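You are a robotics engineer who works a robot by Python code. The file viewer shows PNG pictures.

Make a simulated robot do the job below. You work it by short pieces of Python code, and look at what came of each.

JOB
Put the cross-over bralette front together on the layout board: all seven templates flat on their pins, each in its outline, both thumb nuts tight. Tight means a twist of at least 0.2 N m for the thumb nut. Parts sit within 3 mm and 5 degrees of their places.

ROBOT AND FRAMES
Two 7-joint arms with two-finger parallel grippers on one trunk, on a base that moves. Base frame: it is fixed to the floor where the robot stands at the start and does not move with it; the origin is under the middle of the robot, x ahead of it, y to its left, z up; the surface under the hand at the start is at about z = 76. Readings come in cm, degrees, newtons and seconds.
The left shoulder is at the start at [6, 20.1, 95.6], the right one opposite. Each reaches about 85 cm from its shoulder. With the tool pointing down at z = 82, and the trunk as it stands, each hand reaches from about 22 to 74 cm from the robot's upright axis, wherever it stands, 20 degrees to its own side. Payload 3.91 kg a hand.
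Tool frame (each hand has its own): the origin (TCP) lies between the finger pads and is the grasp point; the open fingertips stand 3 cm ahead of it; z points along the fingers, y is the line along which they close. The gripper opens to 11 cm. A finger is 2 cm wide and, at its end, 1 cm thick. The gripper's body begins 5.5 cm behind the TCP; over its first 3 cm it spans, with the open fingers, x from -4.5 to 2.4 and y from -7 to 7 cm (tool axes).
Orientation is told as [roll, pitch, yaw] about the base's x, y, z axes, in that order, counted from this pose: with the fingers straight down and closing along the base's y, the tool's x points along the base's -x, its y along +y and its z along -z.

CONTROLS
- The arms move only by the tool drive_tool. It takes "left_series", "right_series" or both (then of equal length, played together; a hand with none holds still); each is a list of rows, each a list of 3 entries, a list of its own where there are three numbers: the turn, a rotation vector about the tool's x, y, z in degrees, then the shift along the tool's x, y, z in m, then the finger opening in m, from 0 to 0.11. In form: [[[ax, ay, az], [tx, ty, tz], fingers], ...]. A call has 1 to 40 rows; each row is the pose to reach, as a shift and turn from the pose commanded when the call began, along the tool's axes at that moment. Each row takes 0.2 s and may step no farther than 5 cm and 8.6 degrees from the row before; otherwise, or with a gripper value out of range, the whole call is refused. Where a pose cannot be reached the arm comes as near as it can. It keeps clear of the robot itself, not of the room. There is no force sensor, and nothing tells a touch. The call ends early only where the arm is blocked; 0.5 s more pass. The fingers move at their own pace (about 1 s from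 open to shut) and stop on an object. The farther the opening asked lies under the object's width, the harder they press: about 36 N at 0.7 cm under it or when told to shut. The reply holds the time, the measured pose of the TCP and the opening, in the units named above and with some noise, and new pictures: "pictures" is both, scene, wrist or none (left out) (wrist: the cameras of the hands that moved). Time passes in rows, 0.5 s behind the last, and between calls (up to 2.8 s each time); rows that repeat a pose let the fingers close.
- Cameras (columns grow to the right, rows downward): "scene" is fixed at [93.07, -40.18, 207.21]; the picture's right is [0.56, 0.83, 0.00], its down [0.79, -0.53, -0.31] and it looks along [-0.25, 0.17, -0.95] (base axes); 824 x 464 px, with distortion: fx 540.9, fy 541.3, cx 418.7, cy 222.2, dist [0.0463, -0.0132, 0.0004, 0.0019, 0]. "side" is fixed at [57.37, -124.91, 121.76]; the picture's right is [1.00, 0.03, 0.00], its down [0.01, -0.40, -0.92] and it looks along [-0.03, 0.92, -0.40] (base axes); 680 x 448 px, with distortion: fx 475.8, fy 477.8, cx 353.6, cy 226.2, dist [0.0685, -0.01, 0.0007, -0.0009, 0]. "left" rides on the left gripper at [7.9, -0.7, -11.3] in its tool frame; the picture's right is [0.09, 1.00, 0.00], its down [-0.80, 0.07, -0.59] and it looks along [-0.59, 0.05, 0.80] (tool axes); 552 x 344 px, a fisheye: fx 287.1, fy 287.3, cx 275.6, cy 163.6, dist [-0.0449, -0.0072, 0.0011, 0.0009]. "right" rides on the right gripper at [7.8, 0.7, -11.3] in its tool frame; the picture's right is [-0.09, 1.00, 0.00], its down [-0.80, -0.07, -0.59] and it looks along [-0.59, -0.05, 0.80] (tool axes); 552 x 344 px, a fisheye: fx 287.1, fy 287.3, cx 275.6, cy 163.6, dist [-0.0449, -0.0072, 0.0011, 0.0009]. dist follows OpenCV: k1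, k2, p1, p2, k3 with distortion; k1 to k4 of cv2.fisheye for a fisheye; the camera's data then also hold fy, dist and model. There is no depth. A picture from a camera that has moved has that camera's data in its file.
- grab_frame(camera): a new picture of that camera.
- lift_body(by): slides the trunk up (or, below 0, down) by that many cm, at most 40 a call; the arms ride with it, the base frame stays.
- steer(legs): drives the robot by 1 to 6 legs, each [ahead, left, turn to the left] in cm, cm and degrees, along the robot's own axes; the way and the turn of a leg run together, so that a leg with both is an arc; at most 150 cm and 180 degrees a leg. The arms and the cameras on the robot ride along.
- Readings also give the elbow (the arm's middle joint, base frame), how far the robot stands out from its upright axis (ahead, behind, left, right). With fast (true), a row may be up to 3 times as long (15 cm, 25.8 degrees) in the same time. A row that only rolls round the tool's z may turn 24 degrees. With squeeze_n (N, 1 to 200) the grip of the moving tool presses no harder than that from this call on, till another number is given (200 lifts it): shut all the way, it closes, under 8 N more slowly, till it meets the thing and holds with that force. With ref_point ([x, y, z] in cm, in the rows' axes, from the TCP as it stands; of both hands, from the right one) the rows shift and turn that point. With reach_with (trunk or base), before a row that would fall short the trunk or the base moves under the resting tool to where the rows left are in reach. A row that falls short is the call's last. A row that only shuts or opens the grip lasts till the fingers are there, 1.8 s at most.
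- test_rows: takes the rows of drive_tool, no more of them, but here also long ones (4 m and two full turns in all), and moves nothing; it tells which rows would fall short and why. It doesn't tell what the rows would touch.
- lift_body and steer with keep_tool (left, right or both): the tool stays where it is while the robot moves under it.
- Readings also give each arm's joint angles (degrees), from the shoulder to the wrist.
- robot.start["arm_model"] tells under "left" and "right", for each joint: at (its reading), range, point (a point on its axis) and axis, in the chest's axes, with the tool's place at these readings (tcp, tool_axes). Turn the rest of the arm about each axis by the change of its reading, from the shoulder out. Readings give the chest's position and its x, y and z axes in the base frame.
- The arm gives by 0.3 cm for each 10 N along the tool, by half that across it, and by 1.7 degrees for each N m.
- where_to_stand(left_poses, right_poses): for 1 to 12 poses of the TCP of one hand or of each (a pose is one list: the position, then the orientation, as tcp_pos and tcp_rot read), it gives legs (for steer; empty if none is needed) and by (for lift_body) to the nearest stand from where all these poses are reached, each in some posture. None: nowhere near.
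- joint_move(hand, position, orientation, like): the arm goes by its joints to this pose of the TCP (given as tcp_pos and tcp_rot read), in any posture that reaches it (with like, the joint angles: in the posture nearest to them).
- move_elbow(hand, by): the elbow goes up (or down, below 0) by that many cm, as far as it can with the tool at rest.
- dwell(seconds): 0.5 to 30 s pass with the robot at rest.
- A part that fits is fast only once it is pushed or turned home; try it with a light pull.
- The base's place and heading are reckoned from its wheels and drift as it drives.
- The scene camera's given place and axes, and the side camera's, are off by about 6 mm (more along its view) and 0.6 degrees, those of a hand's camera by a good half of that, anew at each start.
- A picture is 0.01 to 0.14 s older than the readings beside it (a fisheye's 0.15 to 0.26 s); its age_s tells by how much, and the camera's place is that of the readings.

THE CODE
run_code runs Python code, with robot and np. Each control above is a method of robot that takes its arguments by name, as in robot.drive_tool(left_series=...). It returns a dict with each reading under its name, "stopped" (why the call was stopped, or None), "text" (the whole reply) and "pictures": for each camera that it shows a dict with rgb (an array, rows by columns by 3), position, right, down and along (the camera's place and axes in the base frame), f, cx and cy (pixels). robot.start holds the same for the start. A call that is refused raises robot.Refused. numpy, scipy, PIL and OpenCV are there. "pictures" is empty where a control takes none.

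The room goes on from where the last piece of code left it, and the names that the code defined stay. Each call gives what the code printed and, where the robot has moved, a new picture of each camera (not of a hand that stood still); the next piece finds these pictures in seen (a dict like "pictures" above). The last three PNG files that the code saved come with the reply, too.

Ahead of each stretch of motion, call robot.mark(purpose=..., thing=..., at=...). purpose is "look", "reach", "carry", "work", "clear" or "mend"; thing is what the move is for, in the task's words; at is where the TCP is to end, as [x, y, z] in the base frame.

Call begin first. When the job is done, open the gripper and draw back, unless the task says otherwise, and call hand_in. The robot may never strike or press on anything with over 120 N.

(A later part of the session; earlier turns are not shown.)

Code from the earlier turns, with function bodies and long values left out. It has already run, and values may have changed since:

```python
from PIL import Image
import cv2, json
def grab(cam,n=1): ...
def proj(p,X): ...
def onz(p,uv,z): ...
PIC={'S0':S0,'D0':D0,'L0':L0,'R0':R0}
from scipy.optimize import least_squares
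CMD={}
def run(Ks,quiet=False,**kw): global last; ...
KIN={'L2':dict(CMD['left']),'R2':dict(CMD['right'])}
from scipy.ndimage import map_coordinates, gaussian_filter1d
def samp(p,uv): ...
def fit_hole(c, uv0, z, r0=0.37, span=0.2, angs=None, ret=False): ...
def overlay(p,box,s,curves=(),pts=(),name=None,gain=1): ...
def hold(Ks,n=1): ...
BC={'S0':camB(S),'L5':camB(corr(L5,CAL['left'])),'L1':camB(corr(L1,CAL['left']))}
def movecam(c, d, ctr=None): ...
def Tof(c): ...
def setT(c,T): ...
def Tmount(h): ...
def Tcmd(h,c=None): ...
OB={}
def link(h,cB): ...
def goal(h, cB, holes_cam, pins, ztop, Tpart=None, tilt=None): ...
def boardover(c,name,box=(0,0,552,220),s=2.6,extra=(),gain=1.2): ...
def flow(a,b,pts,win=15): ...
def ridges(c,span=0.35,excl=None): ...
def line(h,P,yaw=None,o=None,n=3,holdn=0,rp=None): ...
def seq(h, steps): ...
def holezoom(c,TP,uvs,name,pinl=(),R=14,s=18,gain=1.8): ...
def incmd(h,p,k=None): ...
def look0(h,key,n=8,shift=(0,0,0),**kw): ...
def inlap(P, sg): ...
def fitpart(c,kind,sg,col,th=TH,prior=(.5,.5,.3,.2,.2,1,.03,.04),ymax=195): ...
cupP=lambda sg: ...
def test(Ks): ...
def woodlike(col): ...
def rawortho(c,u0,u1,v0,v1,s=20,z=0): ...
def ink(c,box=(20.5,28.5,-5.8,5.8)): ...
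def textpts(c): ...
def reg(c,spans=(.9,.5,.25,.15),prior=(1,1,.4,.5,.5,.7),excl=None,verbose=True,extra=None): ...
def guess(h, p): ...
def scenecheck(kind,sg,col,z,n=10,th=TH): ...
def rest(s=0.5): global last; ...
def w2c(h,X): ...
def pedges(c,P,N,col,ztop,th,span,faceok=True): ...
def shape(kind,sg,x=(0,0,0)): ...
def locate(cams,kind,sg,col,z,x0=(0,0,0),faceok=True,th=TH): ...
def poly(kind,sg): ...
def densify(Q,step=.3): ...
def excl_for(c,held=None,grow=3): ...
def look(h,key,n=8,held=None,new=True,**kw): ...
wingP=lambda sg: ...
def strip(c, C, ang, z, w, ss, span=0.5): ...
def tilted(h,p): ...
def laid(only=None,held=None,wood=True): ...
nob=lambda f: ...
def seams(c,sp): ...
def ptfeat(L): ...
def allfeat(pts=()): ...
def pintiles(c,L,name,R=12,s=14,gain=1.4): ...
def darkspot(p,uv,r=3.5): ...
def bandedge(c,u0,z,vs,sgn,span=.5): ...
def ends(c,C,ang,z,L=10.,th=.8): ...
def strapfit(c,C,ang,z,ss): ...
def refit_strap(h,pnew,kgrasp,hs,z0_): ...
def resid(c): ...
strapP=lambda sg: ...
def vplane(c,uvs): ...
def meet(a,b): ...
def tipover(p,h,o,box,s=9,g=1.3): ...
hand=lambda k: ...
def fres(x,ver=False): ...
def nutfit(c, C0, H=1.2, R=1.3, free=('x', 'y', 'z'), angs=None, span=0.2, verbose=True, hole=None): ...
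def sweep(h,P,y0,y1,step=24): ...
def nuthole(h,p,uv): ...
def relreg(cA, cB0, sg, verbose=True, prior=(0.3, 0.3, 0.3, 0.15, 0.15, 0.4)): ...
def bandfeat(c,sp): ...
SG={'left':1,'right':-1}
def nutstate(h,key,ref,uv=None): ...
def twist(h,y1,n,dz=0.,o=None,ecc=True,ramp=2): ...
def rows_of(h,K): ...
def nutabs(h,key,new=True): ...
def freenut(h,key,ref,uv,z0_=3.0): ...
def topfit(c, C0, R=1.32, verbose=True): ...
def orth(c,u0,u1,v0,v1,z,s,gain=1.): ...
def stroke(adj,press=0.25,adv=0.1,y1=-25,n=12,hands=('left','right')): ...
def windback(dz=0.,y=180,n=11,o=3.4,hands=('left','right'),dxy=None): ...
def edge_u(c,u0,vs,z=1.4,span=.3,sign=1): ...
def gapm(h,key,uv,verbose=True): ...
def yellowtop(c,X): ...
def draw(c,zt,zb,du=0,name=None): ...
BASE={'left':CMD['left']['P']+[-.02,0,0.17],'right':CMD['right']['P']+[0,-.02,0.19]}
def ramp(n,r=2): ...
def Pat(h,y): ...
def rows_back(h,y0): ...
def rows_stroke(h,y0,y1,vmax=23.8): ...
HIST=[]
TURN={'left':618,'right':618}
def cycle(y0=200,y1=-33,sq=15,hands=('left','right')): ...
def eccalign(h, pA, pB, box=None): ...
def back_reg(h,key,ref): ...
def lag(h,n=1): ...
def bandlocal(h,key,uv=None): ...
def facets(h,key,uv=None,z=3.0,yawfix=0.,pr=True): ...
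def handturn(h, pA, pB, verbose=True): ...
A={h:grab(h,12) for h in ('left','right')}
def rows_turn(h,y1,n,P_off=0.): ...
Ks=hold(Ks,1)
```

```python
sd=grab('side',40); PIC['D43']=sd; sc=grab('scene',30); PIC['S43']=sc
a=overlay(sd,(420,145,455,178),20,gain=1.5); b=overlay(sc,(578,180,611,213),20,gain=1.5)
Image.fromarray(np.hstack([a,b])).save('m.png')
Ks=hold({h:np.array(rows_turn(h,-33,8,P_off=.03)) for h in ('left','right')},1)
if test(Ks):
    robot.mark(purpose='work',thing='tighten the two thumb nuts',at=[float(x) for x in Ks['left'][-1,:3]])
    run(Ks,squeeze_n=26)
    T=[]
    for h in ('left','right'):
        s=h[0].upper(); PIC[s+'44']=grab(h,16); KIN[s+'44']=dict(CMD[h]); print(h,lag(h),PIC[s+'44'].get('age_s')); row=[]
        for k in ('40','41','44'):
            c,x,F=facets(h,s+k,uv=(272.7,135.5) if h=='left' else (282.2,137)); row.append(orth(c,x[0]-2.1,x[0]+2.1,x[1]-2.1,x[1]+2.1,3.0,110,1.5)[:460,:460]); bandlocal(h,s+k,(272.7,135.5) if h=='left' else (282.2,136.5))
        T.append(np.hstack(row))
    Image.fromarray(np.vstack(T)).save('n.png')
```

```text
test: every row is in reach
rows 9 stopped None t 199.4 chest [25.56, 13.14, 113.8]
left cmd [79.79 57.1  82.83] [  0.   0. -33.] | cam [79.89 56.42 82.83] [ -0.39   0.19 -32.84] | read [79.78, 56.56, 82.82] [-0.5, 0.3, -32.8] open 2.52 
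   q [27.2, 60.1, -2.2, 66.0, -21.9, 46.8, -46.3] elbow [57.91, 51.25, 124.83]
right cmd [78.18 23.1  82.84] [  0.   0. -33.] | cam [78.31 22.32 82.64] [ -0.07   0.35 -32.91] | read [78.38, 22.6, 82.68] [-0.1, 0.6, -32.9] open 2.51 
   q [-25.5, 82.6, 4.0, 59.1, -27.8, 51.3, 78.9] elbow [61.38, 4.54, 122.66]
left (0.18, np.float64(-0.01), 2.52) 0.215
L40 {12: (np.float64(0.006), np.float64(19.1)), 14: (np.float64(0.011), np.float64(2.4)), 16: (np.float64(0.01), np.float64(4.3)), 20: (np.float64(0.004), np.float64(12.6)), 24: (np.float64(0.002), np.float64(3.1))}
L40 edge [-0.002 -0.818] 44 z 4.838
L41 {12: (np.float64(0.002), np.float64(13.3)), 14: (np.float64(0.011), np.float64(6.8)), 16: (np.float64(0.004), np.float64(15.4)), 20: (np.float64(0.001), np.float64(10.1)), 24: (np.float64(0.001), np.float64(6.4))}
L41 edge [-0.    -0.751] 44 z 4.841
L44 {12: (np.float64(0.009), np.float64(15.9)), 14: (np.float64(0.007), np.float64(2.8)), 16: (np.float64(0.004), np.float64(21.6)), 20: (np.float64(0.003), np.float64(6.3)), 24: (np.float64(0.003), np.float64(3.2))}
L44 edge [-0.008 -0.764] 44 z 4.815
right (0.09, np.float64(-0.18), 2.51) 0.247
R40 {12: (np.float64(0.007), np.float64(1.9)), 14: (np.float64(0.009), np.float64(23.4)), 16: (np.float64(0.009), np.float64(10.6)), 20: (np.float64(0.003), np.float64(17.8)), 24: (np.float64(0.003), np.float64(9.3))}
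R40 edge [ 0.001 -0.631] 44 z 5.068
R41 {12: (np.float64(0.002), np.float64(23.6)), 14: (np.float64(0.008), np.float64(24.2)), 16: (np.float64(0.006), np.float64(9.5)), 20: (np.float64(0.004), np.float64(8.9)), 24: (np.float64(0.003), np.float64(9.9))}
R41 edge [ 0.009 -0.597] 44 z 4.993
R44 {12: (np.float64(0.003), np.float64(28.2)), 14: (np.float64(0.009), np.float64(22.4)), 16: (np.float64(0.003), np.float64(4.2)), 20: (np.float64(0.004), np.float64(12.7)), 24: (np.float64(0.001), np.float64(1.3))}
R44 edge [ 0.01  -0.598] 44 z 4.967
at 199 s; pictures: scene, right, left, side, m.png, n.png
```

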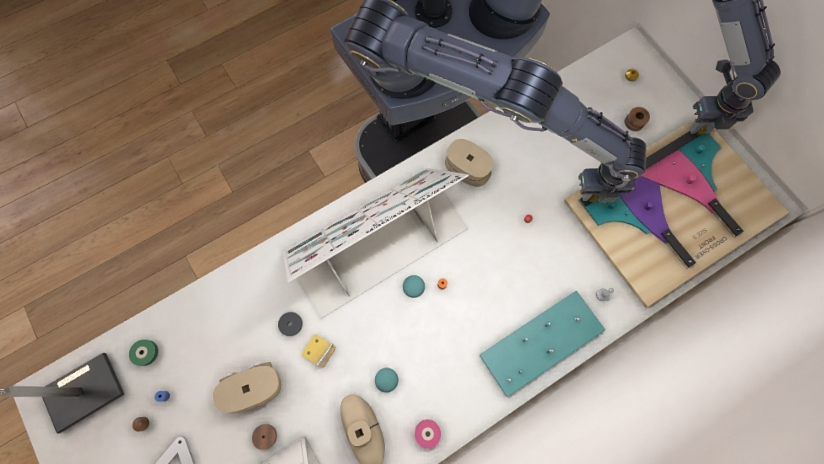

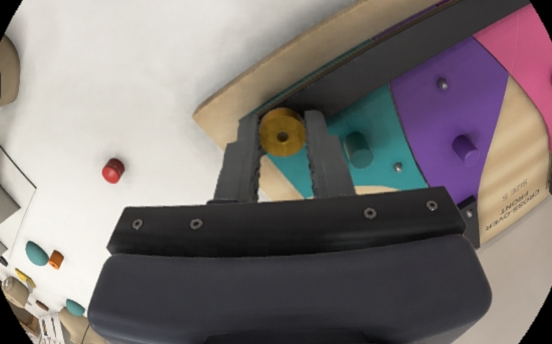

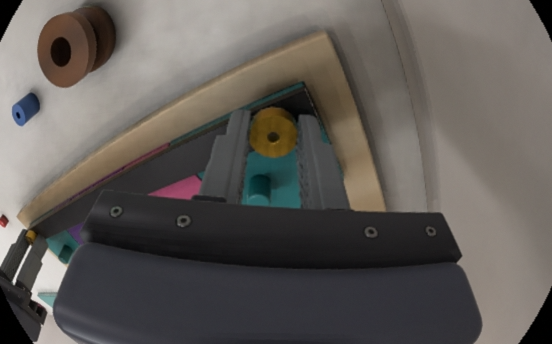

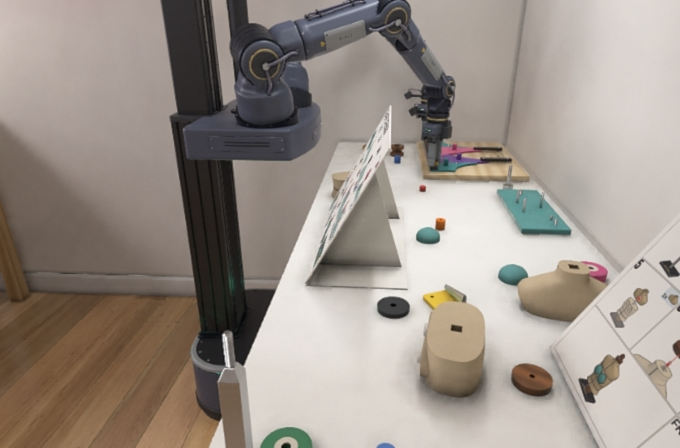

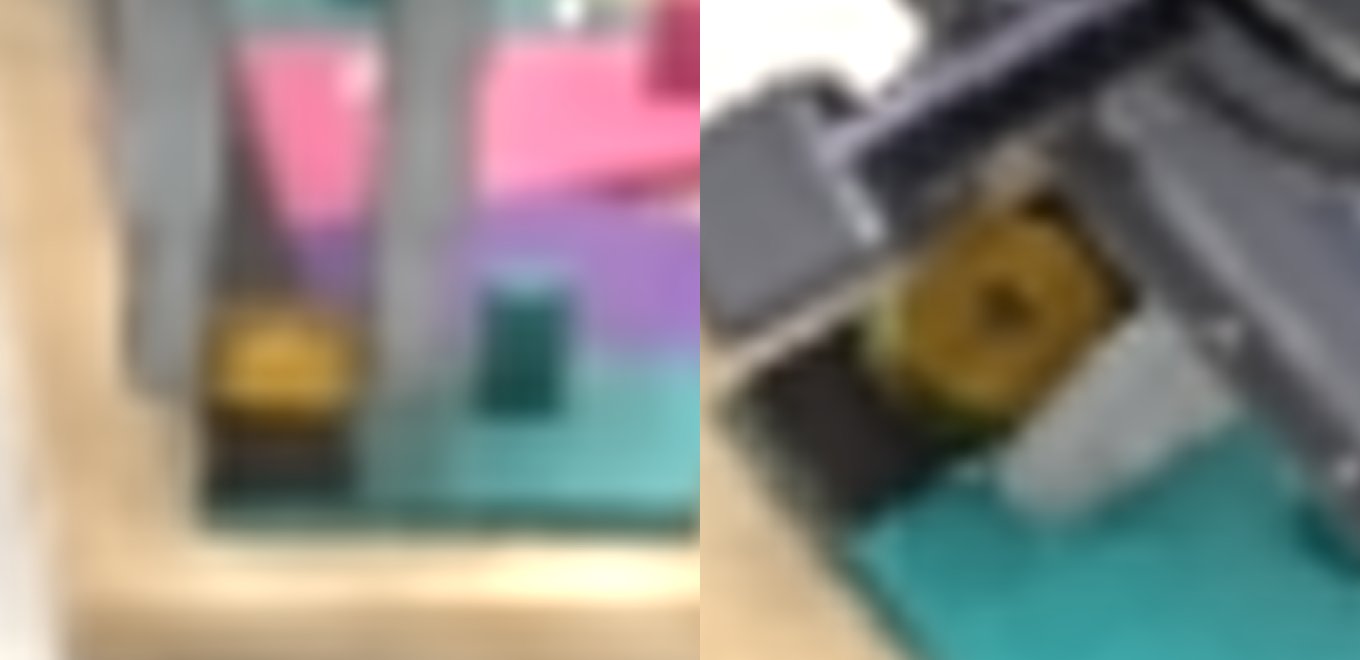

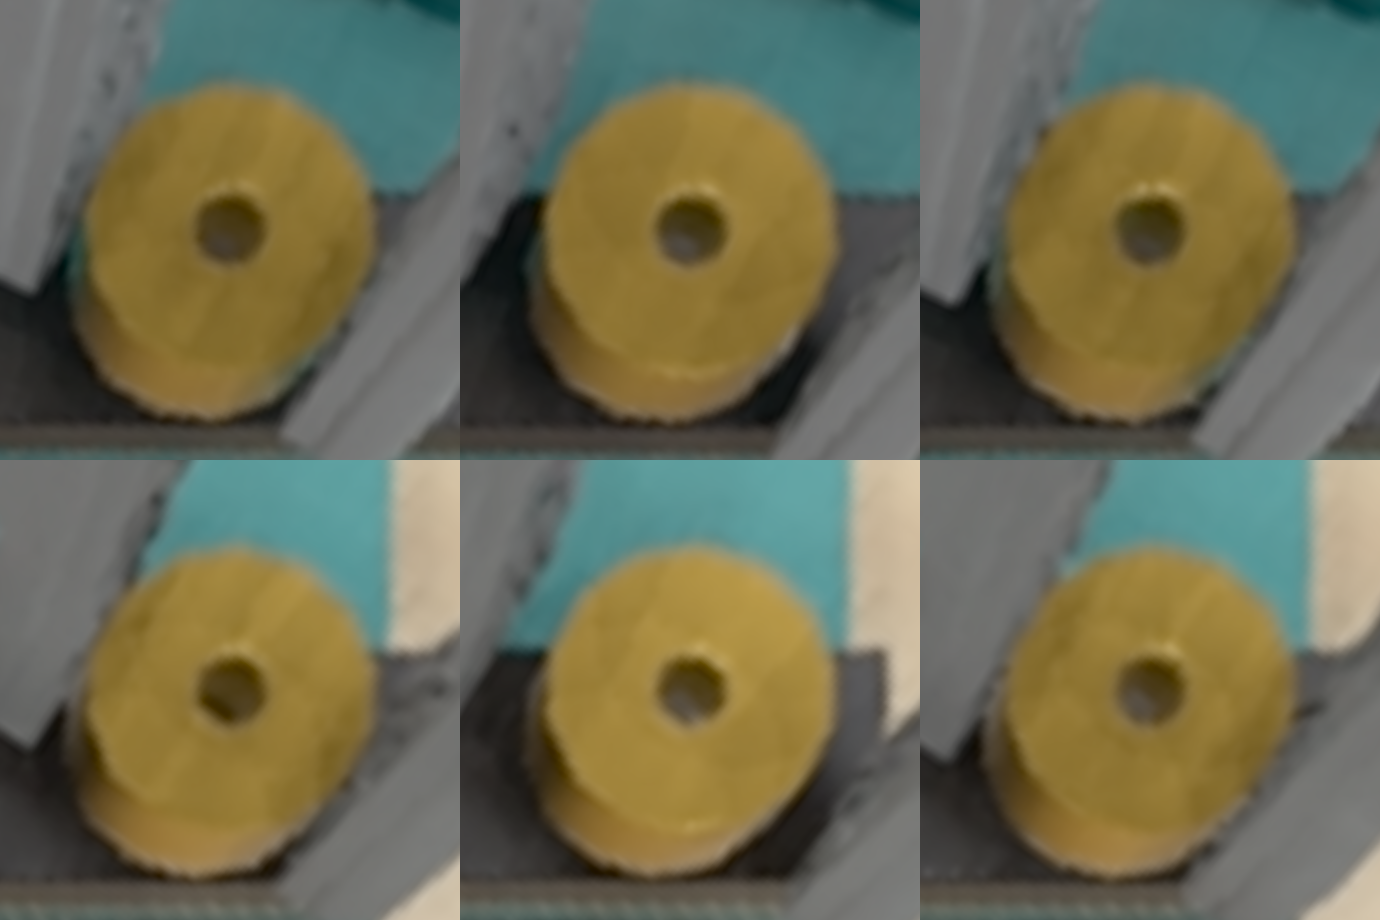

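```python
for h in BASE: BASE[h]=BASE[h]-[0,0,.04]; TURN[h]+=213
PH={'left':2.8,'right':22.4}; ZZ={'left':4.815,'right':4.967}
def cycle(y0=186,y1=-33,sq=26,hands=('left','right')):
    Ks=hold({h:np.array(rows_back(h,y0)+rows_stroke(h,y0,y1)) for h in hands},1)
    if not test(Ks): return None
    robot.mark(purpose='work',thing='tighten the two thumb nuts' if len(hands)==2 else 'tighten the %s thumb nut'%hands[0],at=[float(x) for x in Ks[hands[0]][-1,:3]])
    r=run(Ks,squeeze_n=sq); out={}
    for h in hands:
        BASE[h]=BASE[h]-[0,0,.04]; TURN[h]+=y0-y1; key='%sc%d'%(h[0].upper(),len(HIST)); PIC[key]=grab(h,16); KIN[key]=dict(CMD[h])
        uv=(272.7,135.5) if h=='left' else (282.2,136.5); z=bandlocal(h,key,uv); F=facets(h,key,uv,pr=False)[2][14]; ph=np.degrees(np.angle(F))/14%25.714
        dp=(ph-PH[h]+12.857)%25.714-12.857; out[h]=(lag(h)[0],round(abs(dp),1),round(ZZ[h]-z,3)); PH[h]=ph; ZZ[h]=z
        print('   ',h,'turn',TURN[h],'lag, facet shift, descent',out[h],'phase',round(ph,1),round(abs(F),3),lag(h))
    HIST.append(out); return None if r['stopped'] else out
n0=len(HIST)
for i in range(3):
    o=cycle()
    if o is None or o['left'][0]>.75 or o['right'][0]>.5 or min(o['left'][1],o['right'][1])<6: break
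T=[]
for h in ('left','right'):
    s=h[0].upper(); row=[]
    for k in [s+'44']+['%sc%d'%(s,i) for i in range(n0,len(HIST))]:
        c,x,F=facets(h,k,uv=(272.7,135.5) if h=='left' else (282.2,136.5),pr=False); row.append(orth(c,x[0]-2.1,x[0]+1.7,x[1]-1.9,x[1]+1.9,3.0,100,1.5)[:379,:379])
    T.append(np.hstack(row))
Image.fromarray(np.vstack(T)).save('n.png')
```

```text
test: every row is in reach
rows 27 stopped None t 207.3 chest [25.72, 13.05, 113.72]
left cmd [79.79 57.1  82.76] [  0.   0. -33.] | cam [79.8  56.58 82.89] [ -0.35   0.12 -32.65] | read [79.76, 56.57, 82.77] [-0.5, 0.3, -32.7] open 2.55 
   q [27.2, 60.0, -2.2, 66.0, -21.9, 46.7, -46.3] elbow [57.91, 51.25, 124.83]
right cmd [78.18 23.1  82.77] [  0.   0. -33.] | cam [78.35 22.33 82.81] [ -0.02   0.45 -33.09] | read [78.42, 22.59, 82.57] [-0.2, 0.6, -33.2] open 2.53 
   q [-25.2, 82.7, 4.7, 58.9, -28.7, 51.6, 79.6] elbow [61.41, 4.51, 122.86]
Lc6 edge [-0.006 -0.77 ] 44 z 4.797
    left turn 2428 lag, facet shift, descent (0.33, np.float64(1.5), np.float64(0.018)) phase 1.3 0.012 (0.33, np.float64(0.07), 2.55)
Rc6 edge [ 0.007 -0.681] 44 z 4.995
    right turn 2428 lag, facet shift, descent (-0.14, np.float64(7.1), np.float64(-0.028)) phase 15.3 0.008 (-0.14, np.float64(-0.08), 2.53)
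at 207 s; pictures: scene, side, n.png
```

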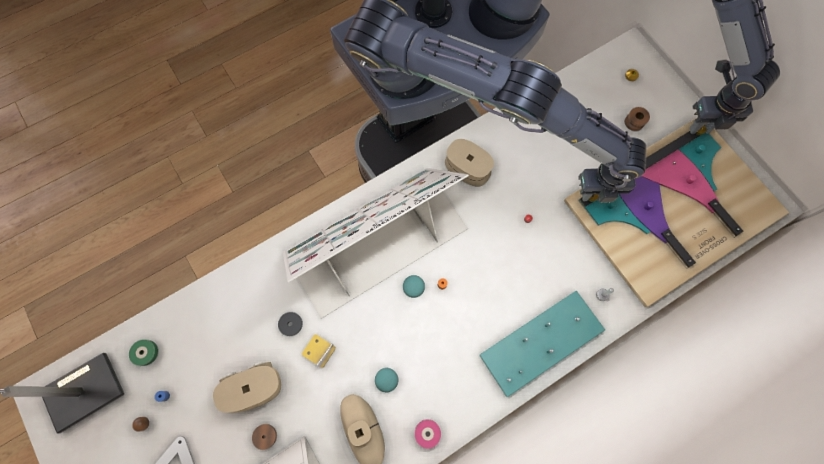

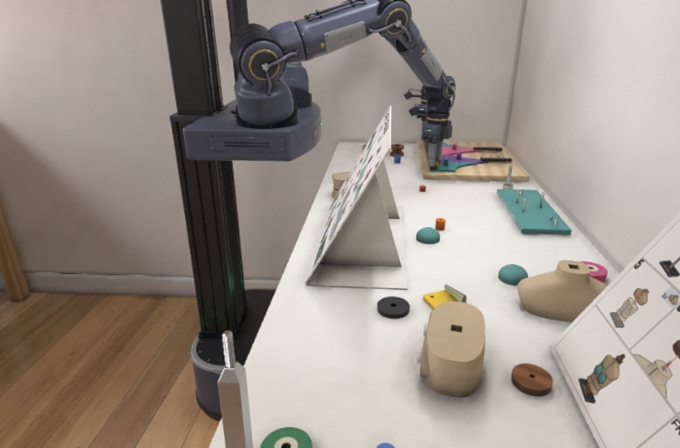

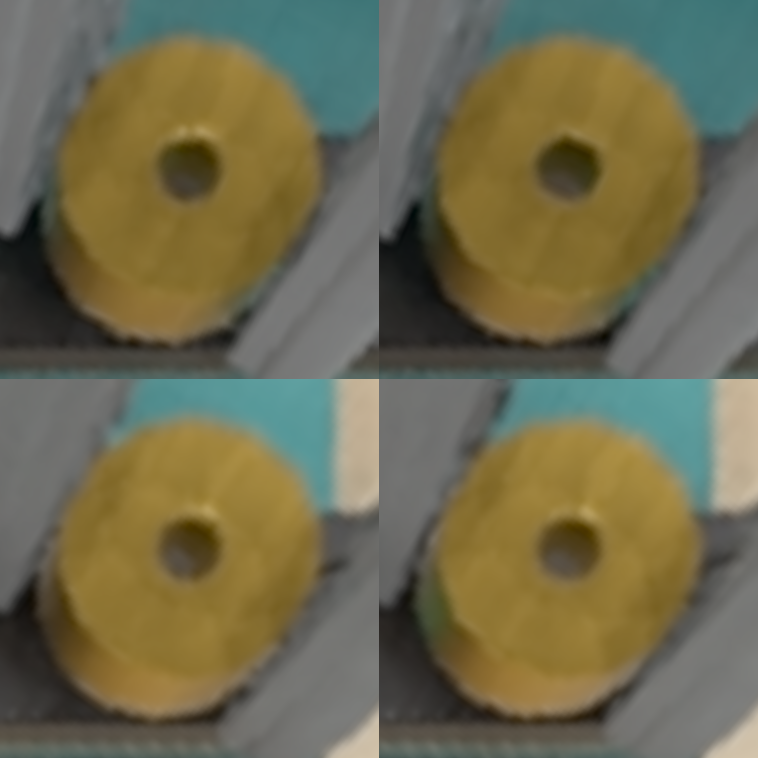

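```python
SEQ=['37','c0','c1','c2','c3','c4','c5','41','44','c6']; TT=[618,831,1064,1297,1530,1763,1996,1996,2209,2428]
def linefit(c,u0,vv,sg,sign,z=1.4,rng=.5):
    e=np.array([edge_u(c,u,vv,z=z,sign=sign,span=.25) for u in (u0-.25,u0,u0+.25)]); best=None
    for a in np.arange(-.07,.07,.005):
        for b in np.arange(u0-rng,u0+rng,.01):
            sc=np.exp(-(np.abs(e-(a*(vv-17*sg)+b)).min(0)/.025)**2).sum()
            if best is None or sc>best[0]: best=(sc,a,b)
    _,a,b=best; i=np.abs(e-(a*(vv-17*sg)+b)).argmin(0); ee=e[i,np.arange(len(vv))]; k=np.abs(ee-(a*(vv-17*sg)+b))<.04
    return np.polyfit(vv[k]-17*sg,ee[k],1),k.mean()
T=[];T2=[]
for h in ('left','right'):
    s=h[0].upper(); row=[]; sg=SG[h]
    for k in SEQ:
        c,x,F=facets(h,s+k,uv=(272.7,135.) if h=='left' else (282.2,136.),pr=False)
        a=orth(c,x[0]-.5,x[0]+.5,x[1]-.5,x[1]+.5,3.0,150,1.0)[:149,:149].astype(float); a=np.clip(a/np.median(a[...,0])*270,0,255).astype(np.uint8); cv2.putText(a,k,(3,14),0,.5,(255,0,0),1); row.append(a)
        if k in ('c2','c6'): T2.append(orth(c,-4.5,4,*((11,22.9) if sg>0 else (-22.9,-11)),1.4,60,1.5)[:509,:710])
    T.append(np.hstack(row))
Image.fromarray(np.vstack(T)).save('n.png'); Image.fromarray(np.vstack([np.hstack(T2[:2]),np.hstack(T2[2:])])).save('m.png')
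```

```text
at 207 s; pictures: n.png, m.png
```

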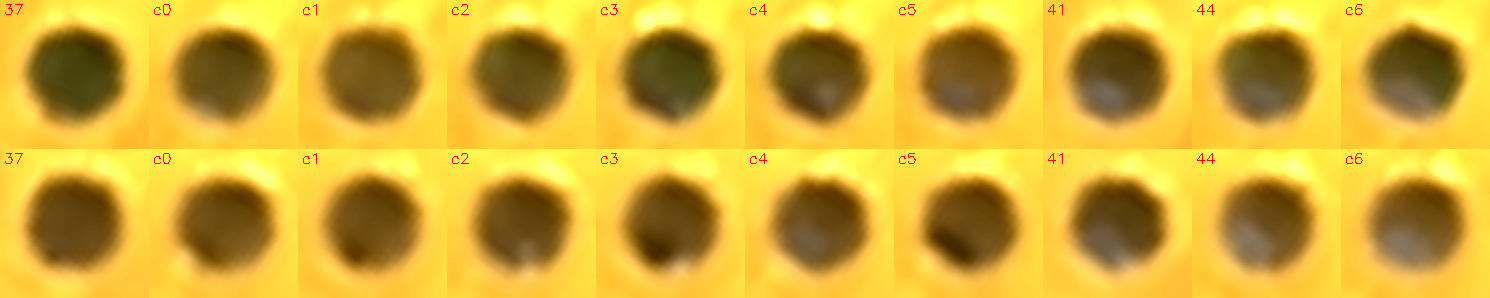

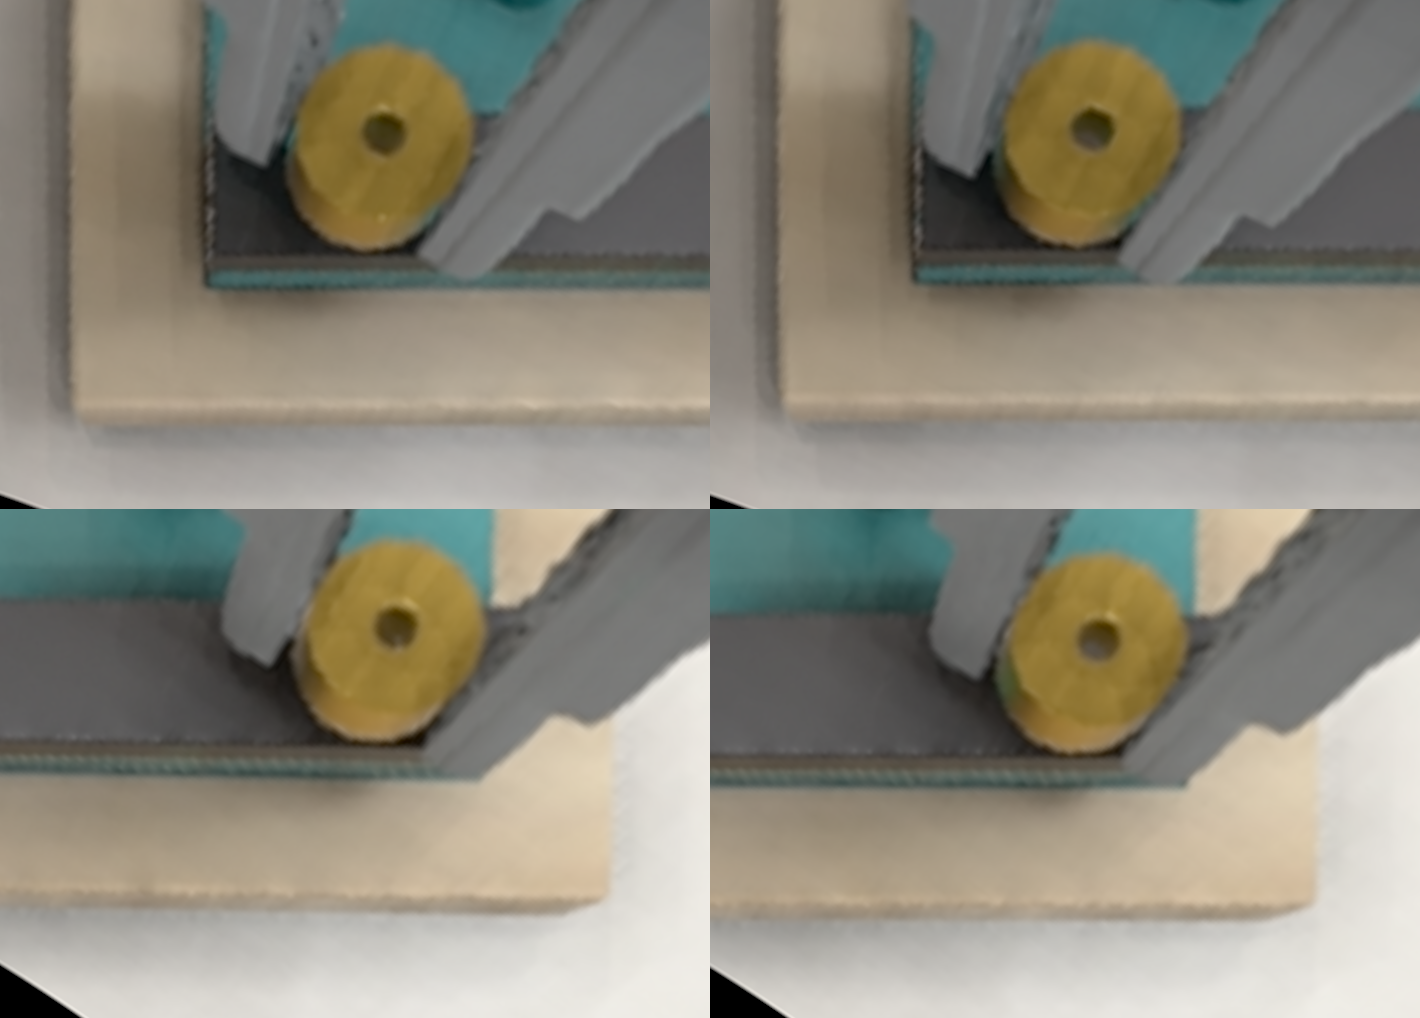

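```python
def prof(c,us,vv,z=1.4):
    X=np.stack(np.broadcast_arrays(us[None,:],np.asarray(vv)[:,None],z),-1); return samp(c,proj(c,X))
def tipedge(c,x,h):
    o=c['position']; d=(x[:2]-o[:2]); d/=np.linalg.norm(d); n=np.array([-d[1],d[0]]); t=np.linspace(-.3,.3,61)
    X=x[:2]+t[:,None,None]*d+np.linspace(-.08,.08,7)[None,:,None]*n; col=samp(c,proj(c,np.concatenate([X,np.full(X.shape[:2]+(1,),3.0)],-1))).mean(1)
    f=col[:,2]/col.mean(1); return t,f
from PIL import ImageDraw
im=Image.new('RGB',(1400,500),'white'); dr=ImageDraw.Draw(im)
for j,h in enumerate(('left','right')):
    s=h[0].upper(); sg=SG[h]
    for i,k in enumerate(SEQ):
        c,x,F=facets(h,s+k,uv=(272.7,135.) if h=='left' else (282.2,136.),pr=False); N=onz(c,proj(c,[x[0],x[1],3.0]),1.4)[0]
        q,C,r,sd=fit_hole(c,proj(c,[x[0],x[1],3.0]),3.0,r0=.31,span=.15); Nh=onz(c,q,1.4)[0]
        vw=np.r_[np.arange(16.4,19.0,.1),np.arange(12.3,14.,.1)] if h=='left' else np.arange(-16.8,-12.4,.1)
        vb=np.arange(11.5,20,.15) if h=='left' else np.arange(-19.5,-11,.15)
        pw,fw=linefit(c,-.78 if h=='left' else -.6,vw,sg,-1,rng=.2); pb,fb=linefit(c,-3.0 if h=='left' else -2.8,vb,sg,-1 if h=='right' else -1,rng=.3)
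        vf=np.arange(8,12.5,.1) if h=='left' else np.arange(-13.5,-9,.1)
        o=c['position']; tn=(N[0]-o[0])/(o[2]-1.4); g=lambda p,N_:round((N_[0]-np.polyval(p,N_[1]-17*sg))/tn,3)
        t,f=tipedge(c,np.r_[C[:2]],h)
        dr.line([(50+700*j+1000*(a+.3),480-400*(b-0)) for a,b in zip(t,f)],fill=tuple(int(v) for v in cv2.applyColorMap(np.uint8([[i*27]]),cv2.COLORMAP_JET)[0,0][::-1]),width=2)
        print(s+k,TT[i],'rim-wing',g(pw,N),'hole-wing',g(pw,Nh),'rim-board',g(pb,N),'hole-board',g(pb,Nh),'| wing',pw.round(3),'board',pb.round(3),round(fb,2),'nut',N[:2].round(2),'R',round(x[2],3))
im.save('n.png')
```

```text
L37 618 rim-wing 5.133 hole-wing 5.144 rim-board 9.355 hole-board 9.366 | wing [-0.001 -0.815] board [ 0.    -3.047] 0.84 nut [ 1.9  16.44] R 1.344
Lc0 831 rim-wing 5.102 hole-wing 5.113 rim-board 9.313 hole-board 9.324 | wing [-0.    -0.808] board [ 0.002 -3.045] 0.88 nut [ 1.9  16.42] R 1.331
Lc1 1064 rim-wing 5.08 hole-wing 5.093 rim-board 9.397 hole-board 9.41 | wing [ 0.026 -0.849] board [ 0.031 -3.127] 0.89 nut [ 1.82 16.46] R 1.324
Lc2 1297 rim-wing 4.96 hole-wing 4.973 rim-board 9.242 hole-board 9.256 | wing [-0.005 -0.851] board [ 0.001 -3.104] 0.84 nut [ 1.76 16.49] R 1.315
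Lc3 1530 rim-wing 4.921 hole-wing 4.928 rim-board 9.166 hole-board 9.173 | wing [ 0.01  -0.801] board [ 0.018 -3.056] 0.81 nut [ 1.81 16.46] R 1.312
Lc4 1763 rim-wing 4.887 hole-wing 4.888 rim-board 9.114 hole-board 9.115 | wing [-0.001 -0.819] board [ 0.003 -3.069] 0.88 nut [ 1.78 16.48] R 1.309
Lc5 1996 rim-wing 4.846 hole-wing 4.872 rim-board 9.063 hole-board 9.089 | wing [-0.    -0.822] board [ 0.006 -3.069] 0.79 nut [ 1.76 16.48] R 1.312
L41 1996 rim-wing 4.836 hole-wing 4.837 rim-board 9.045 hole-board 9.046 | wing [-0.    -0.749] board [ 0.006 -3.02 ] 0.82 nut [ 1.86 16.45] R 1.32
L44 2209 rim-wing 4.872 hole-wing 4.881 rim-board 8.995 hole-board 9.004 | wing [-0.001 -0.802] board [ 0.001 -3.029] 0.81 nut [ 1.83 16.52] R 1.31
Lc6 2428 rim-wing 4.849 hole-wing 4.876 rim-board 8.959 hole-board 8.986 | wing [-0.    -0.803] board [ 0.001 -3.033] 0.77 nut [ 1.83 16.51] R 1.308
R37 618 rim-wing 5.286 hole-wing 5.313 rim-board 9.703 hole-board 9.73 | wing [ 0.009 -0.568] board [ 0.003 -2.751] 1.0 nut [  2.03 -17.59] R 1.329
Rc0 831 rim-wing 5.248 hole-wing 5.257 rim-board 9.688 hole-board 9.697 | wing [ 0.005 -0.511] board [ 0.001 -2.723] 1.0 nut [  2.1  -17.64] R 1.326
Rc1 1064 rim-wing 5.277 hole-wing 5.288 rim-board 9.765 hole-board 9.776 | wing [ 0.049 -0.558] board [ 0.045 -2.782] 0.93 nut [  2.02 -17.61] R 1.312
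Rc2 1297 rim-wing 5.132 hole-wing 5.15 rim-board 9.583 hole-board 9.601 | wing [ 0.018 -0.518] board [ 0.015 -2.731] 0.93 nut [  2.02 -17.6 ] R 1.307
Rc3 1530 rim-wing 5.121 hole-wing 5.143 rim-board 9.582 hole-board 9.604 | wing [ 0.036 -0.553] board [ 0.031 -2.765] 0.91 nut [  1.96 -17.56] R 1.297
Rc4 1763 rim-wing 5.016 hole-wing 5.017 rim-board 9.428 hole-board 9.43 | wing [ 0.008 -0.506] board [ 0.003 -2.712] 0.98 nut [  1.99 -17.58] R 1.301
Rc5 1996 rim-wing 5.071 hole-wing 5.085 rim-board 9.425 hole-board 9.438 | wing [ 0.002 -0.634] board [ 0.001 -2.781] 0.93 nut [  1.86 -17.49] R 1.299
R41 1996 rim-wing 4.977 hole-wing 4.993 rim-board 9.417 hole-board 9.432 | wing [ 0.006 -0.575] board [ 0.001 -2.771] 0.96 nut [  1.88 -17.5 ] R 1.304
R44 2209 rim-wing 4.956 hole-wing 4.963 rim-board 9.336 hole-board 9.343 | wing [ 0.005 -0.578] board [ 0.001 -2.775] 0.96 nut [  1.9  -17.54] R 1.299
Rc6 2428 rim-wing 5.016 hole-wing 5.016 rim-board 9.406 hole-board 9.406 | wing [ 0.007 -0.679] board [ 0.001 -2.866] 0.95 nut [  1.81 -17.48] R 1.293
at 207 s; pictures: n.png
```

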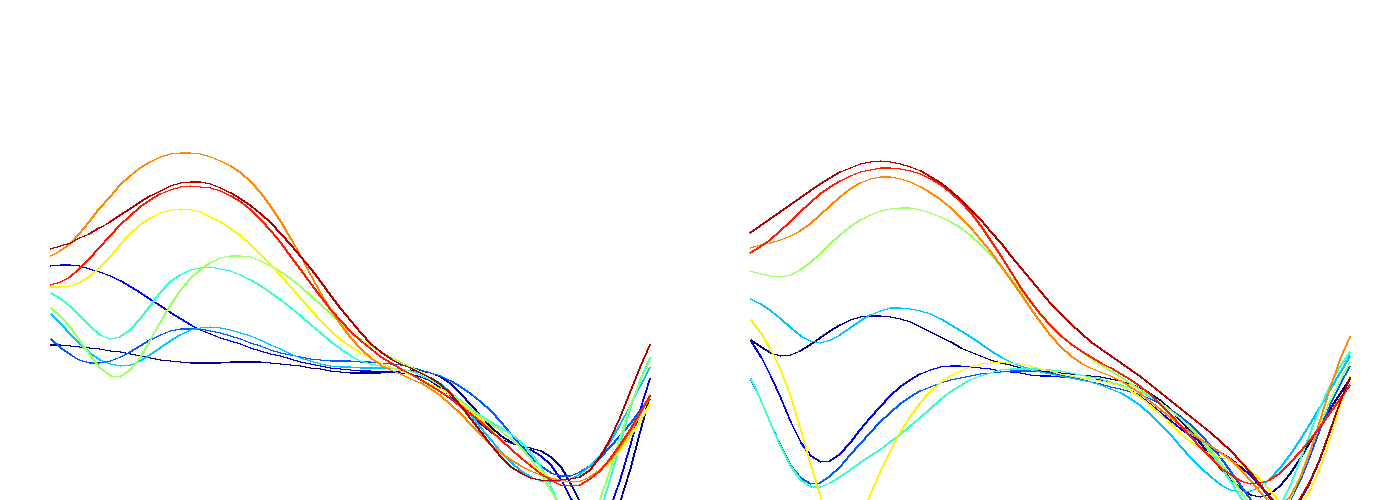

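```python
Ks=hold({h:np.array(rows_back(h,180)) for h in ('left','right')},2)
if test(Ks):
    robot.mark(purpose='work',thing='tighten the two thumb nuts (wind back for the next stroke)',at=[float(x) for x in Ks['left'][-1,:3]])
    run(Ks,squeeze_n=26)
    for h,b in (('left','L45'),('right','R45')): PIC[b]=grab(h,16); KIN[b]=dict(CMD[h])
    a=freenut('left','L45','L42',(273.6,135.5),2.9); b=freenut('right','R45','R42',(282.3,136),2.9)
    gapm('left','L45',(273.6,136)); gapm('right','R45',(282.3,137))
    T=[]
    for h,ks,sg in (('left',('L38','L42','L45'),1),('right',('R38','R42','R45'),-1)):
        row=[]
        for k in ks:
            c=BC[k]; a=orth(c,-1.5,3.3,17*sg-2.6,17*sg+2.6,1.4,100,1.9)[:479,:519].copy(); row.append(a)
        T.append(np.hstack(row))
    Image.fromarray(np.vstack(T)).save('m.png')
```

```text
test: every row is in reach
rows 14 stopped None t 210.7 chest [25.71, 13.19, 113.61]
left cmd [79.94 57.1  82.78] [  0.   0. 180.] | cam [79.92 56.62 82.81] [   0.12   -0.7  -179.58] | read [79.92, 56.65, 82.8] [0.1, -0.5, -179.5] open 3.24 
   q [6.3, 68.7, -46.2, 65.4, 32.1, 49.3, 137.0] elbow [62.6, 40.26, 123.88]
right cmd [78.31 23.08 82.79] [  0.   0. 180.] | cam [78.43 22.28 82.63] [  -0.1    -0.42 -179.87] | read [78.47, 22.35, 82.53] [0.0, -0.4, -179.9] open 3.26 
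   q [-11.2, 87.6, 34.2, 58.9, -63.7, 63.6, -120.4] elbow [64.22, -1.75, 117.14]
relreg n 136 d [0.041 0.186 0.022 0.025 0.006 0.669] rms 0.015
left tool [ 1.225 17.037  4.923] [  -0.06   -0.49 -176.96] hole px [274.52 137.94] r 0.311 nut top [ 1.192 16.99   2.989] in tool [-0.019  0.047  1.934]
relreg n 180 d [ 0.023  0.1    0.051  0.223 -0.06   1.814] rms 0.018
right tool [  1.361 -17.15    4.926] [  -0.41   -0.54 -177.36] hole px [280.22 138.91] r 0.305 nut top [  1.297 -17.038   2.988] in tool [-0.041 -0.101  1.94 ]
L45 nut u 0.242 R 1.271 far -0.152 near 2.553 z by near 3.786 z by far -0.646 z by reg 2.958
R45 nut u 0.314 R 1.282 far -0.095 near 2.633 z by near 3.707 z by far -0.655 z by reg 2.972
at 211 s; pictures: scene, right, left, side, m.png
```

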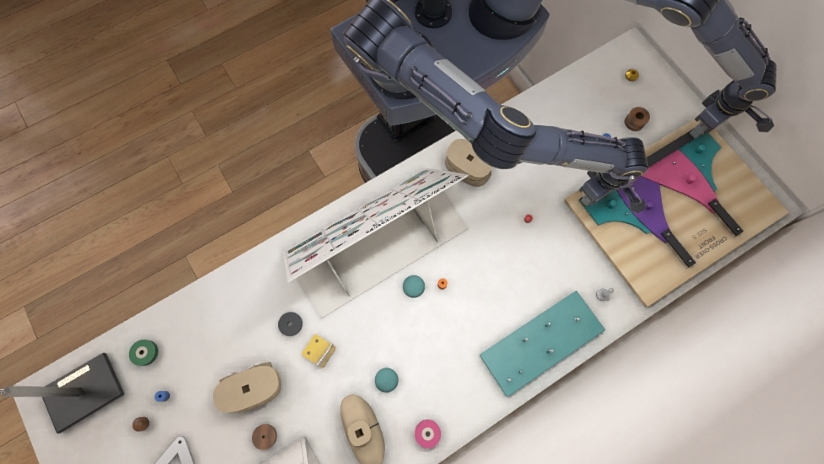

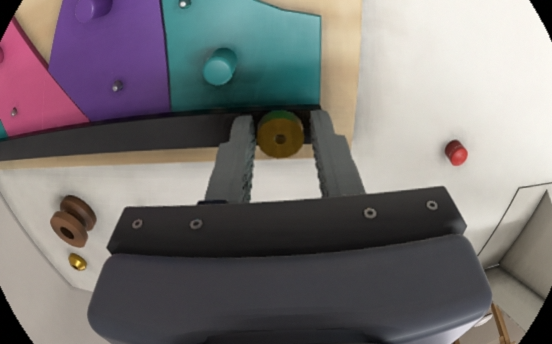

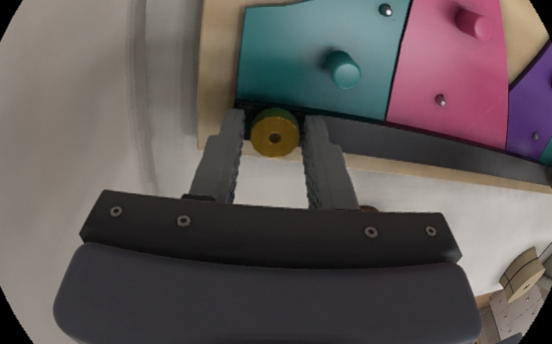

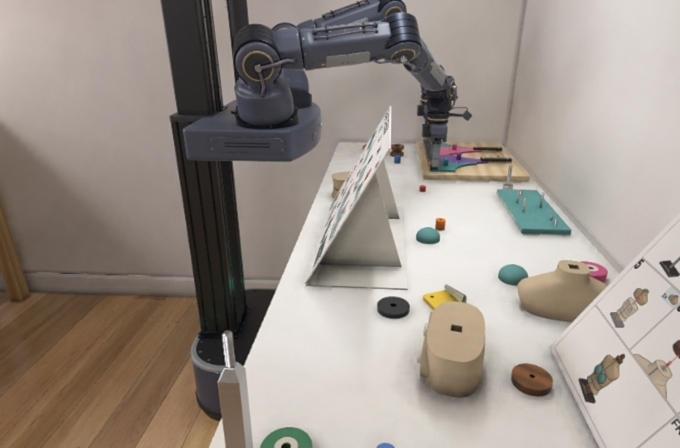

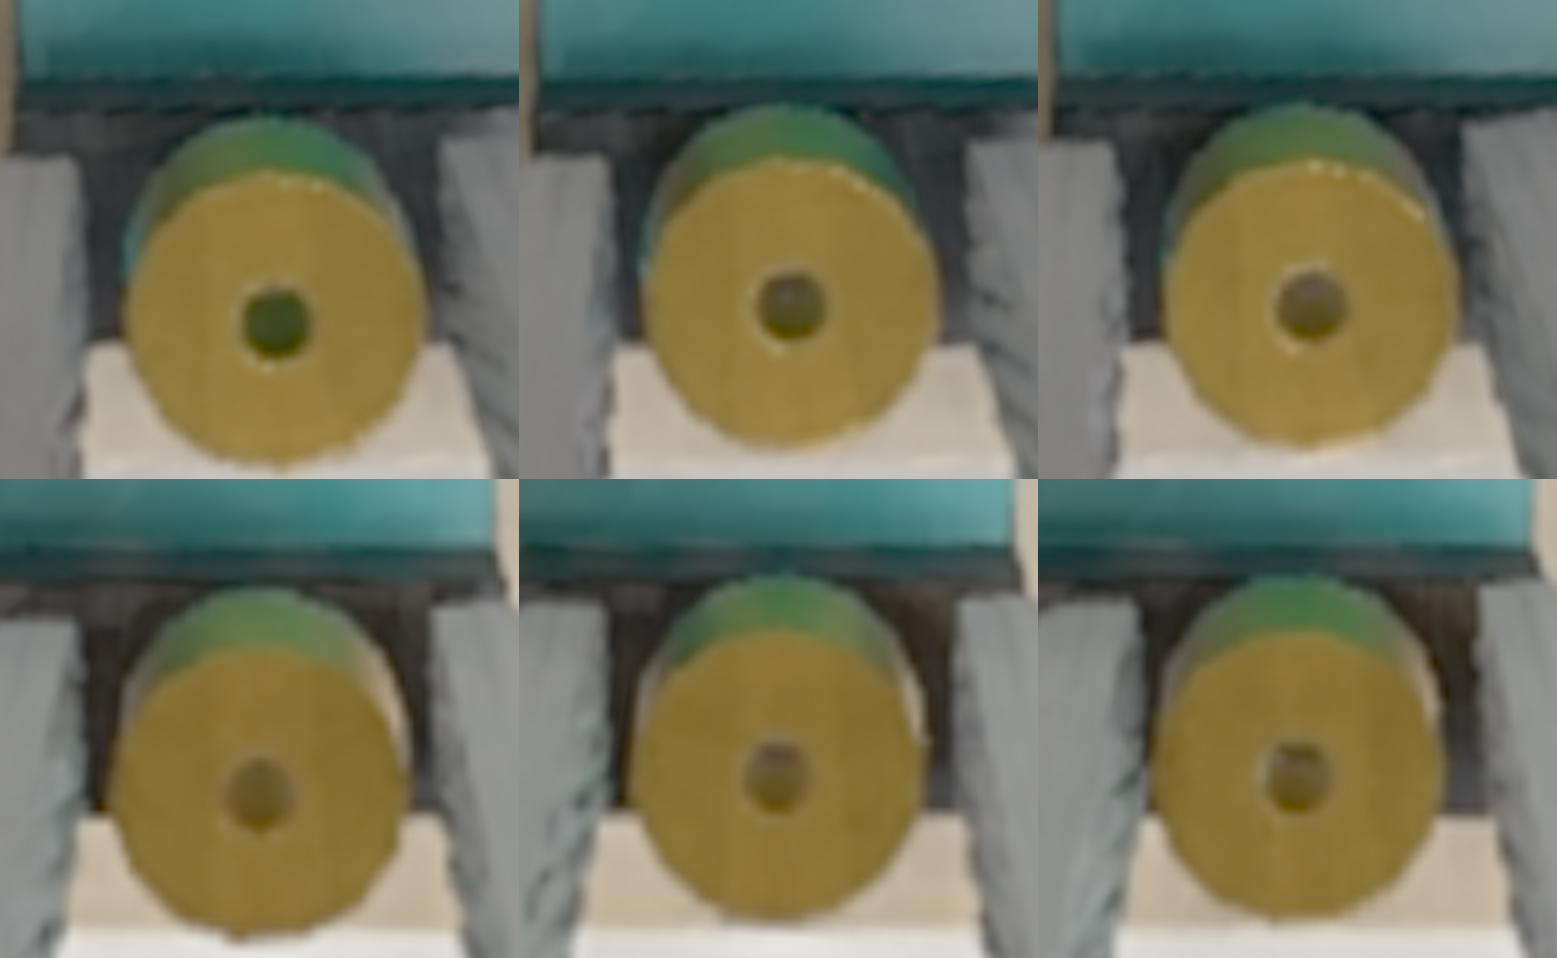

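```python
def rimpts(h,key,uv,z=3.0):
    p=PIC[key]; c=BC[key] if key in BC and KIN[key]['rpy'][2]==180 else setT(p,np.linalg.inv(OB[h])@Tcmd(h,KIN[key])@Tmount(h))
    x=topfit(c,onz(c,uv,z)[0],verbose=False); A=np.radians(np.arange(0,360,1.5)); d=np.stack([np.cos(A),np.sin(A),0*A],-1)
    tc=(c['position'][:2]-x[:2]); tc/=np.linalg.norm(tc); cs=d[:,:2]@tc; out={}
    lin=dict(c); lin['f32']=(p['f32']/255)**2.2*255
    for nm,dz,ok in (('top',0,np.ones(len(A),bool)),('bot',-1.1,cs>.45)):
        rr=np.linspace(x[2]-.22,x[2]+.22,45); col=samp(c,proj(c,np.r_[x[:2],z+dz]+d[:,None]*rr[None,:,None])); R=np.full(len(A),np.nan); W=np.zeros(len(A))
        for i in np.where(ok)[0]:
            a_,b_=col[i,:6].mean(0),col[i,-6:].mean(0); dd=b_-a_; L=np.linalg.norm(dd)
            if L<15: continue
            f=(col[i]-a_)@dd/L**2; dg=np.maximum(np.gradient(gaussian_filter1d(f,1)),0); k=np.argmax(dg)
            if k<8 or k>36: continue
            w=np.maximum(dg[k-8:k+9]-.25*dg[k],0); R[i]=(w@rr[k-8:k+9])/w.sum(); W[i]=min(L,60)/60
        num=gaussian_filter1d(np.nan_to_num(R)*W,7,mode='wrap'); den=gaussian_filter1d(W,7,mode='wrap')+1e-9
        e=np.where(W>0,np.clip(np.nan_to_num(R)-num/den,-.04,.04),0); out[nm]=(A,e,W)
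    return out
KS={'left':[('L34',(274.4,140.3)),('L36',(273,136.8)),('L37',(271.8,134.3)),('L38',(273.7,137.5))]+[('Lc%d'%i,(272.7,135)) for i in range(6)]+[('L41',(272.7,135.5)),('L42',(272.2,134.9)),('L43',(273.5,133.5)),('L44',(272.7,136.5)),('Lc6',(272.7,136.5)),('L45',(274.5,137.9))],
    'right':[('R34',(282.7,140.5)),('R36',(281.1,137.7)),('R37',(281.2,135.3)),('R38',(282.8,138))]+[('Rc%d'%i,(282.2,136)) for i in range(6)]+[('R41',(282.2,135)),('R42',(282.1,137.5)),('R43',(282.3,136)),('R44',(282.2,137)),('Rc6',(282.2,137)),('R45',(280.2,138.9))]}
NS=np.arange(8,34); POW=np.zeros(len(NS)); RES={}
for h in KS:
    for k,uv in KS[h]:
        o=rimpts(h,k,uv); A=np.r_[o['top'][0],o['bot'][0]]; e=np.r_[o['top'][1],o['bot'][1]]; W=np.r_[o['top'][2],o['bot'][2]]
        F=np.array([(e*W*np.exp(1j*n*A)).sum()/W.sum()*2 for n in NS]); POW+=np.abs(F)**2; RES[k]=F
print(dict(zip(NS.tolist(),np.sqrt(POW/len(RES)).round(4).tolist())))
for k,F in RES.items(): print(k,' '.join('%d: %.3f %4.1f |'%(n,abs(F[n-8]),np.degrees(np.angle(F[n-8]))/n%(360/n)) for n in (12,13,14,15,16)))
```

```text
{8: 0.003, 9: 0.004, 10: 0.0036, 11: 0.0044, 12: 0.0051, 13: 0.0042, 14: 0.0097, 15: 0.0043, 16: 0.0043, 17: 0.0029, 18: 0.0037, 19: 0.003, 20: 0.0027, 21: 0.003, 22: 0.0028, 23: 0.0025, 24: 0.0027, 25: 0.0022, 26: 0.0022, 27: 0.0019, 28: 0.0025, 29: 0.0019, 30: 0.002, 31: 0.0021, 32: 0.0021, 33: 0.0014}
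L34 12: 0.004 12.1 | 13: 0.004 17.2 | 14: 0.014 11.3 | 15: 0.001 20.3 | 16: 0.002  6.5 |
L36 12: 0.002  5.1 | 13: 0.003 13.0 | 14: 0.014 11.5 | 15: 0.002 14.9 | 16: 0.001  7.0 |
L37 12: 0.002 23.9 | 13: 0.001 20.7 | 14: 0.013  5.1 | 15: 0.002 17.5 | 16: 0.001 13.6 |
L38 12: 0.005  5.4 | 13: 0.002 10.1 | 14: 0.010  1.8 | 15: 0.003 13.2 | 16: 0.003  4.0 |
Lc0 12: 0.003  2.3 | 13: 0.002 19.2 | 14: 0.010 24.9 | 15: 0.003 11.6 | 16: 0.002  5.2 |
Lc1 12: 0.004  7.6 | 13: 0.002  0.7 | 14: 0.011 21.9 | 15: 0.004  5.0 | 16: 0.005 20.9 |
Lc2 12: 0.004  0.3 | 13: 0.003 13.3 | 14: 0.012 22.3 | 15: 0.004 20.1 | 16: 0.006  6.6 |
Lc3 12: 0.003  4.6 | 13: 0.002 15.2 | 14: 0.012 19.2 | 15: 0.002  1.2 | 16: 0.001 15.5 |
Lc4 12: 0.002 16.5 | 13: 0.002  8.9 | 14: 0.012 19.6 | 15: 0.005 16.6 | 16: 0.004  3.7 |
Lc5 12: 0.004 15.9 | 13: 0.003  3.5 | 14: 0.008  2.9 | 15: 0.008 13.2 | 16: 0.010  3.3 |
L41 12: 0.003 13.0 | 13: 0.004 23.8 | 14: 0.012  6.1 | 15: 0.002 15.3 | 16: 0.001 17.4 |
L42 12: 0.004 17.3 | 13: 0.003  3.0 | 14: 0.009  6.0 | 15: 0.004  3.8 | 16: 0.004  9.8 |
L43 12: 0.006 14.4 | 13: 0.008 20.5 | 14: 0.007 24.5 | 15: 0.006 21.4 | 16: 0.004 10.4 |
L44 12: 0.007 14.0 | 13: 0.003 26.6 | 14: 0.007  4.0 | 15: 0.002 22.6 | 16: 0.005 21.9 |
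Lc6 12: 0.001 11.3 | 13: 0.002 26.1 | 14: 0.008  0.8 | 15: 0.002  6.7 | 16: 0.002 15.0 |
L45 12: 0.001 28.9 | 13: 0.006 25.3 | 14: 0.011  1.0 | 15: 0.000 20.5 | 16: 0.002 11.9 |
R34 12: 0.005 23.7 | 13: 0.002  4.5 | 14: 0.012 14.7 | 15: 0.004  7.2 | 16: 0.004 13.3 |
R36 12: 0.008  1.3 | 13: 0.004 12.6 | 14: 0.006  0.8 | 15: 0.003  7.5 | 16: 0.001 20.1 |
R37 12: 0.008 21.4 | 13: 0.004  6.6 | 14: 0.004 14.5 | 15: 0.003 23.0 | 16: 0.004 16.9 |
R38 12: 0.008 26.5 | 13: 0.003 15.8 | 14: 0.011 15.6 | 15: 0.004  9.6 | 16: 0.004 14.7 |
Rc0 12: 0.001 23.5 | 13: 0.008  7.0 | 14: 0.008  9.1 | 15: 0.008 16.5 | 16: 0.005 20.1 |
Rc1 12: 0.006 22.0 | 13: 0.005  3.5 | 14: 0.010 13.5 | 15: 0.001 16.8 | 16: 0.002  0.2 |
Rc2 12: 0.002  5.8 | 13: 0.006  9.1 | 14: 0.009 10.5 | 15: 0.007 16.5 | 16: 0.005 22.3 |
Rc3 12: 0.005 19.7 | 13: 0.002  4.0 | 14: 0.009 10.1 | 15: 0.002 19.8 | 16: 0.004  0.5 |
Rc4 12: 0.002 25.9 | 13: 0.005  5.1 | 14: 0.006  7.4 | 15: 0.008 13.2 | 16: 0.003 21.6 |
Rc5 12: 0.009 29.3 | 13: 0.006 11.3 | 14: 0.009 24.2 | 15: 0.009 15.0 | 16: 0.004 10.8 |
R41 12: 0.001 25.2 | 13: 0.004 20.9 | 14: 0.008 23.3 | 15: 0.003 10.6 | 16: 0.003 10.1 |
R42 12: 0.002 10.9 | 13: 0.006 26.6 | 14: 0.000 24.2 | 15: 0.002 18.4 | 16: 0.004  8.5 |
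R43 12: 0.008  0.3 | 13: 0.006  2.6 | 14: 0.007 14.1 | 15: 0.002 16.3 | 16: 0.009  5.5 |
R44 12: 0.003 24.2 | 13: 0.001 17.1 | 14: 0.008 22.6 | 15: 0.003 19.0 | 16: 0.004  2.5 |
Rc6 12: 0.009 26.3 | 13: 0.004  8.5 | 14: 0.010 16.1 | 15: 0.001 22.6 | 16: 0.003 10.0 |
R45 12: 0.005 22.0 | 13: 0.004 24.8 | 14: 0.007 15.8 | 15: 0.007  8.5 | 16: 0.006 12.0 |
at 211 s; pictures: none, as the robot has not moved
```

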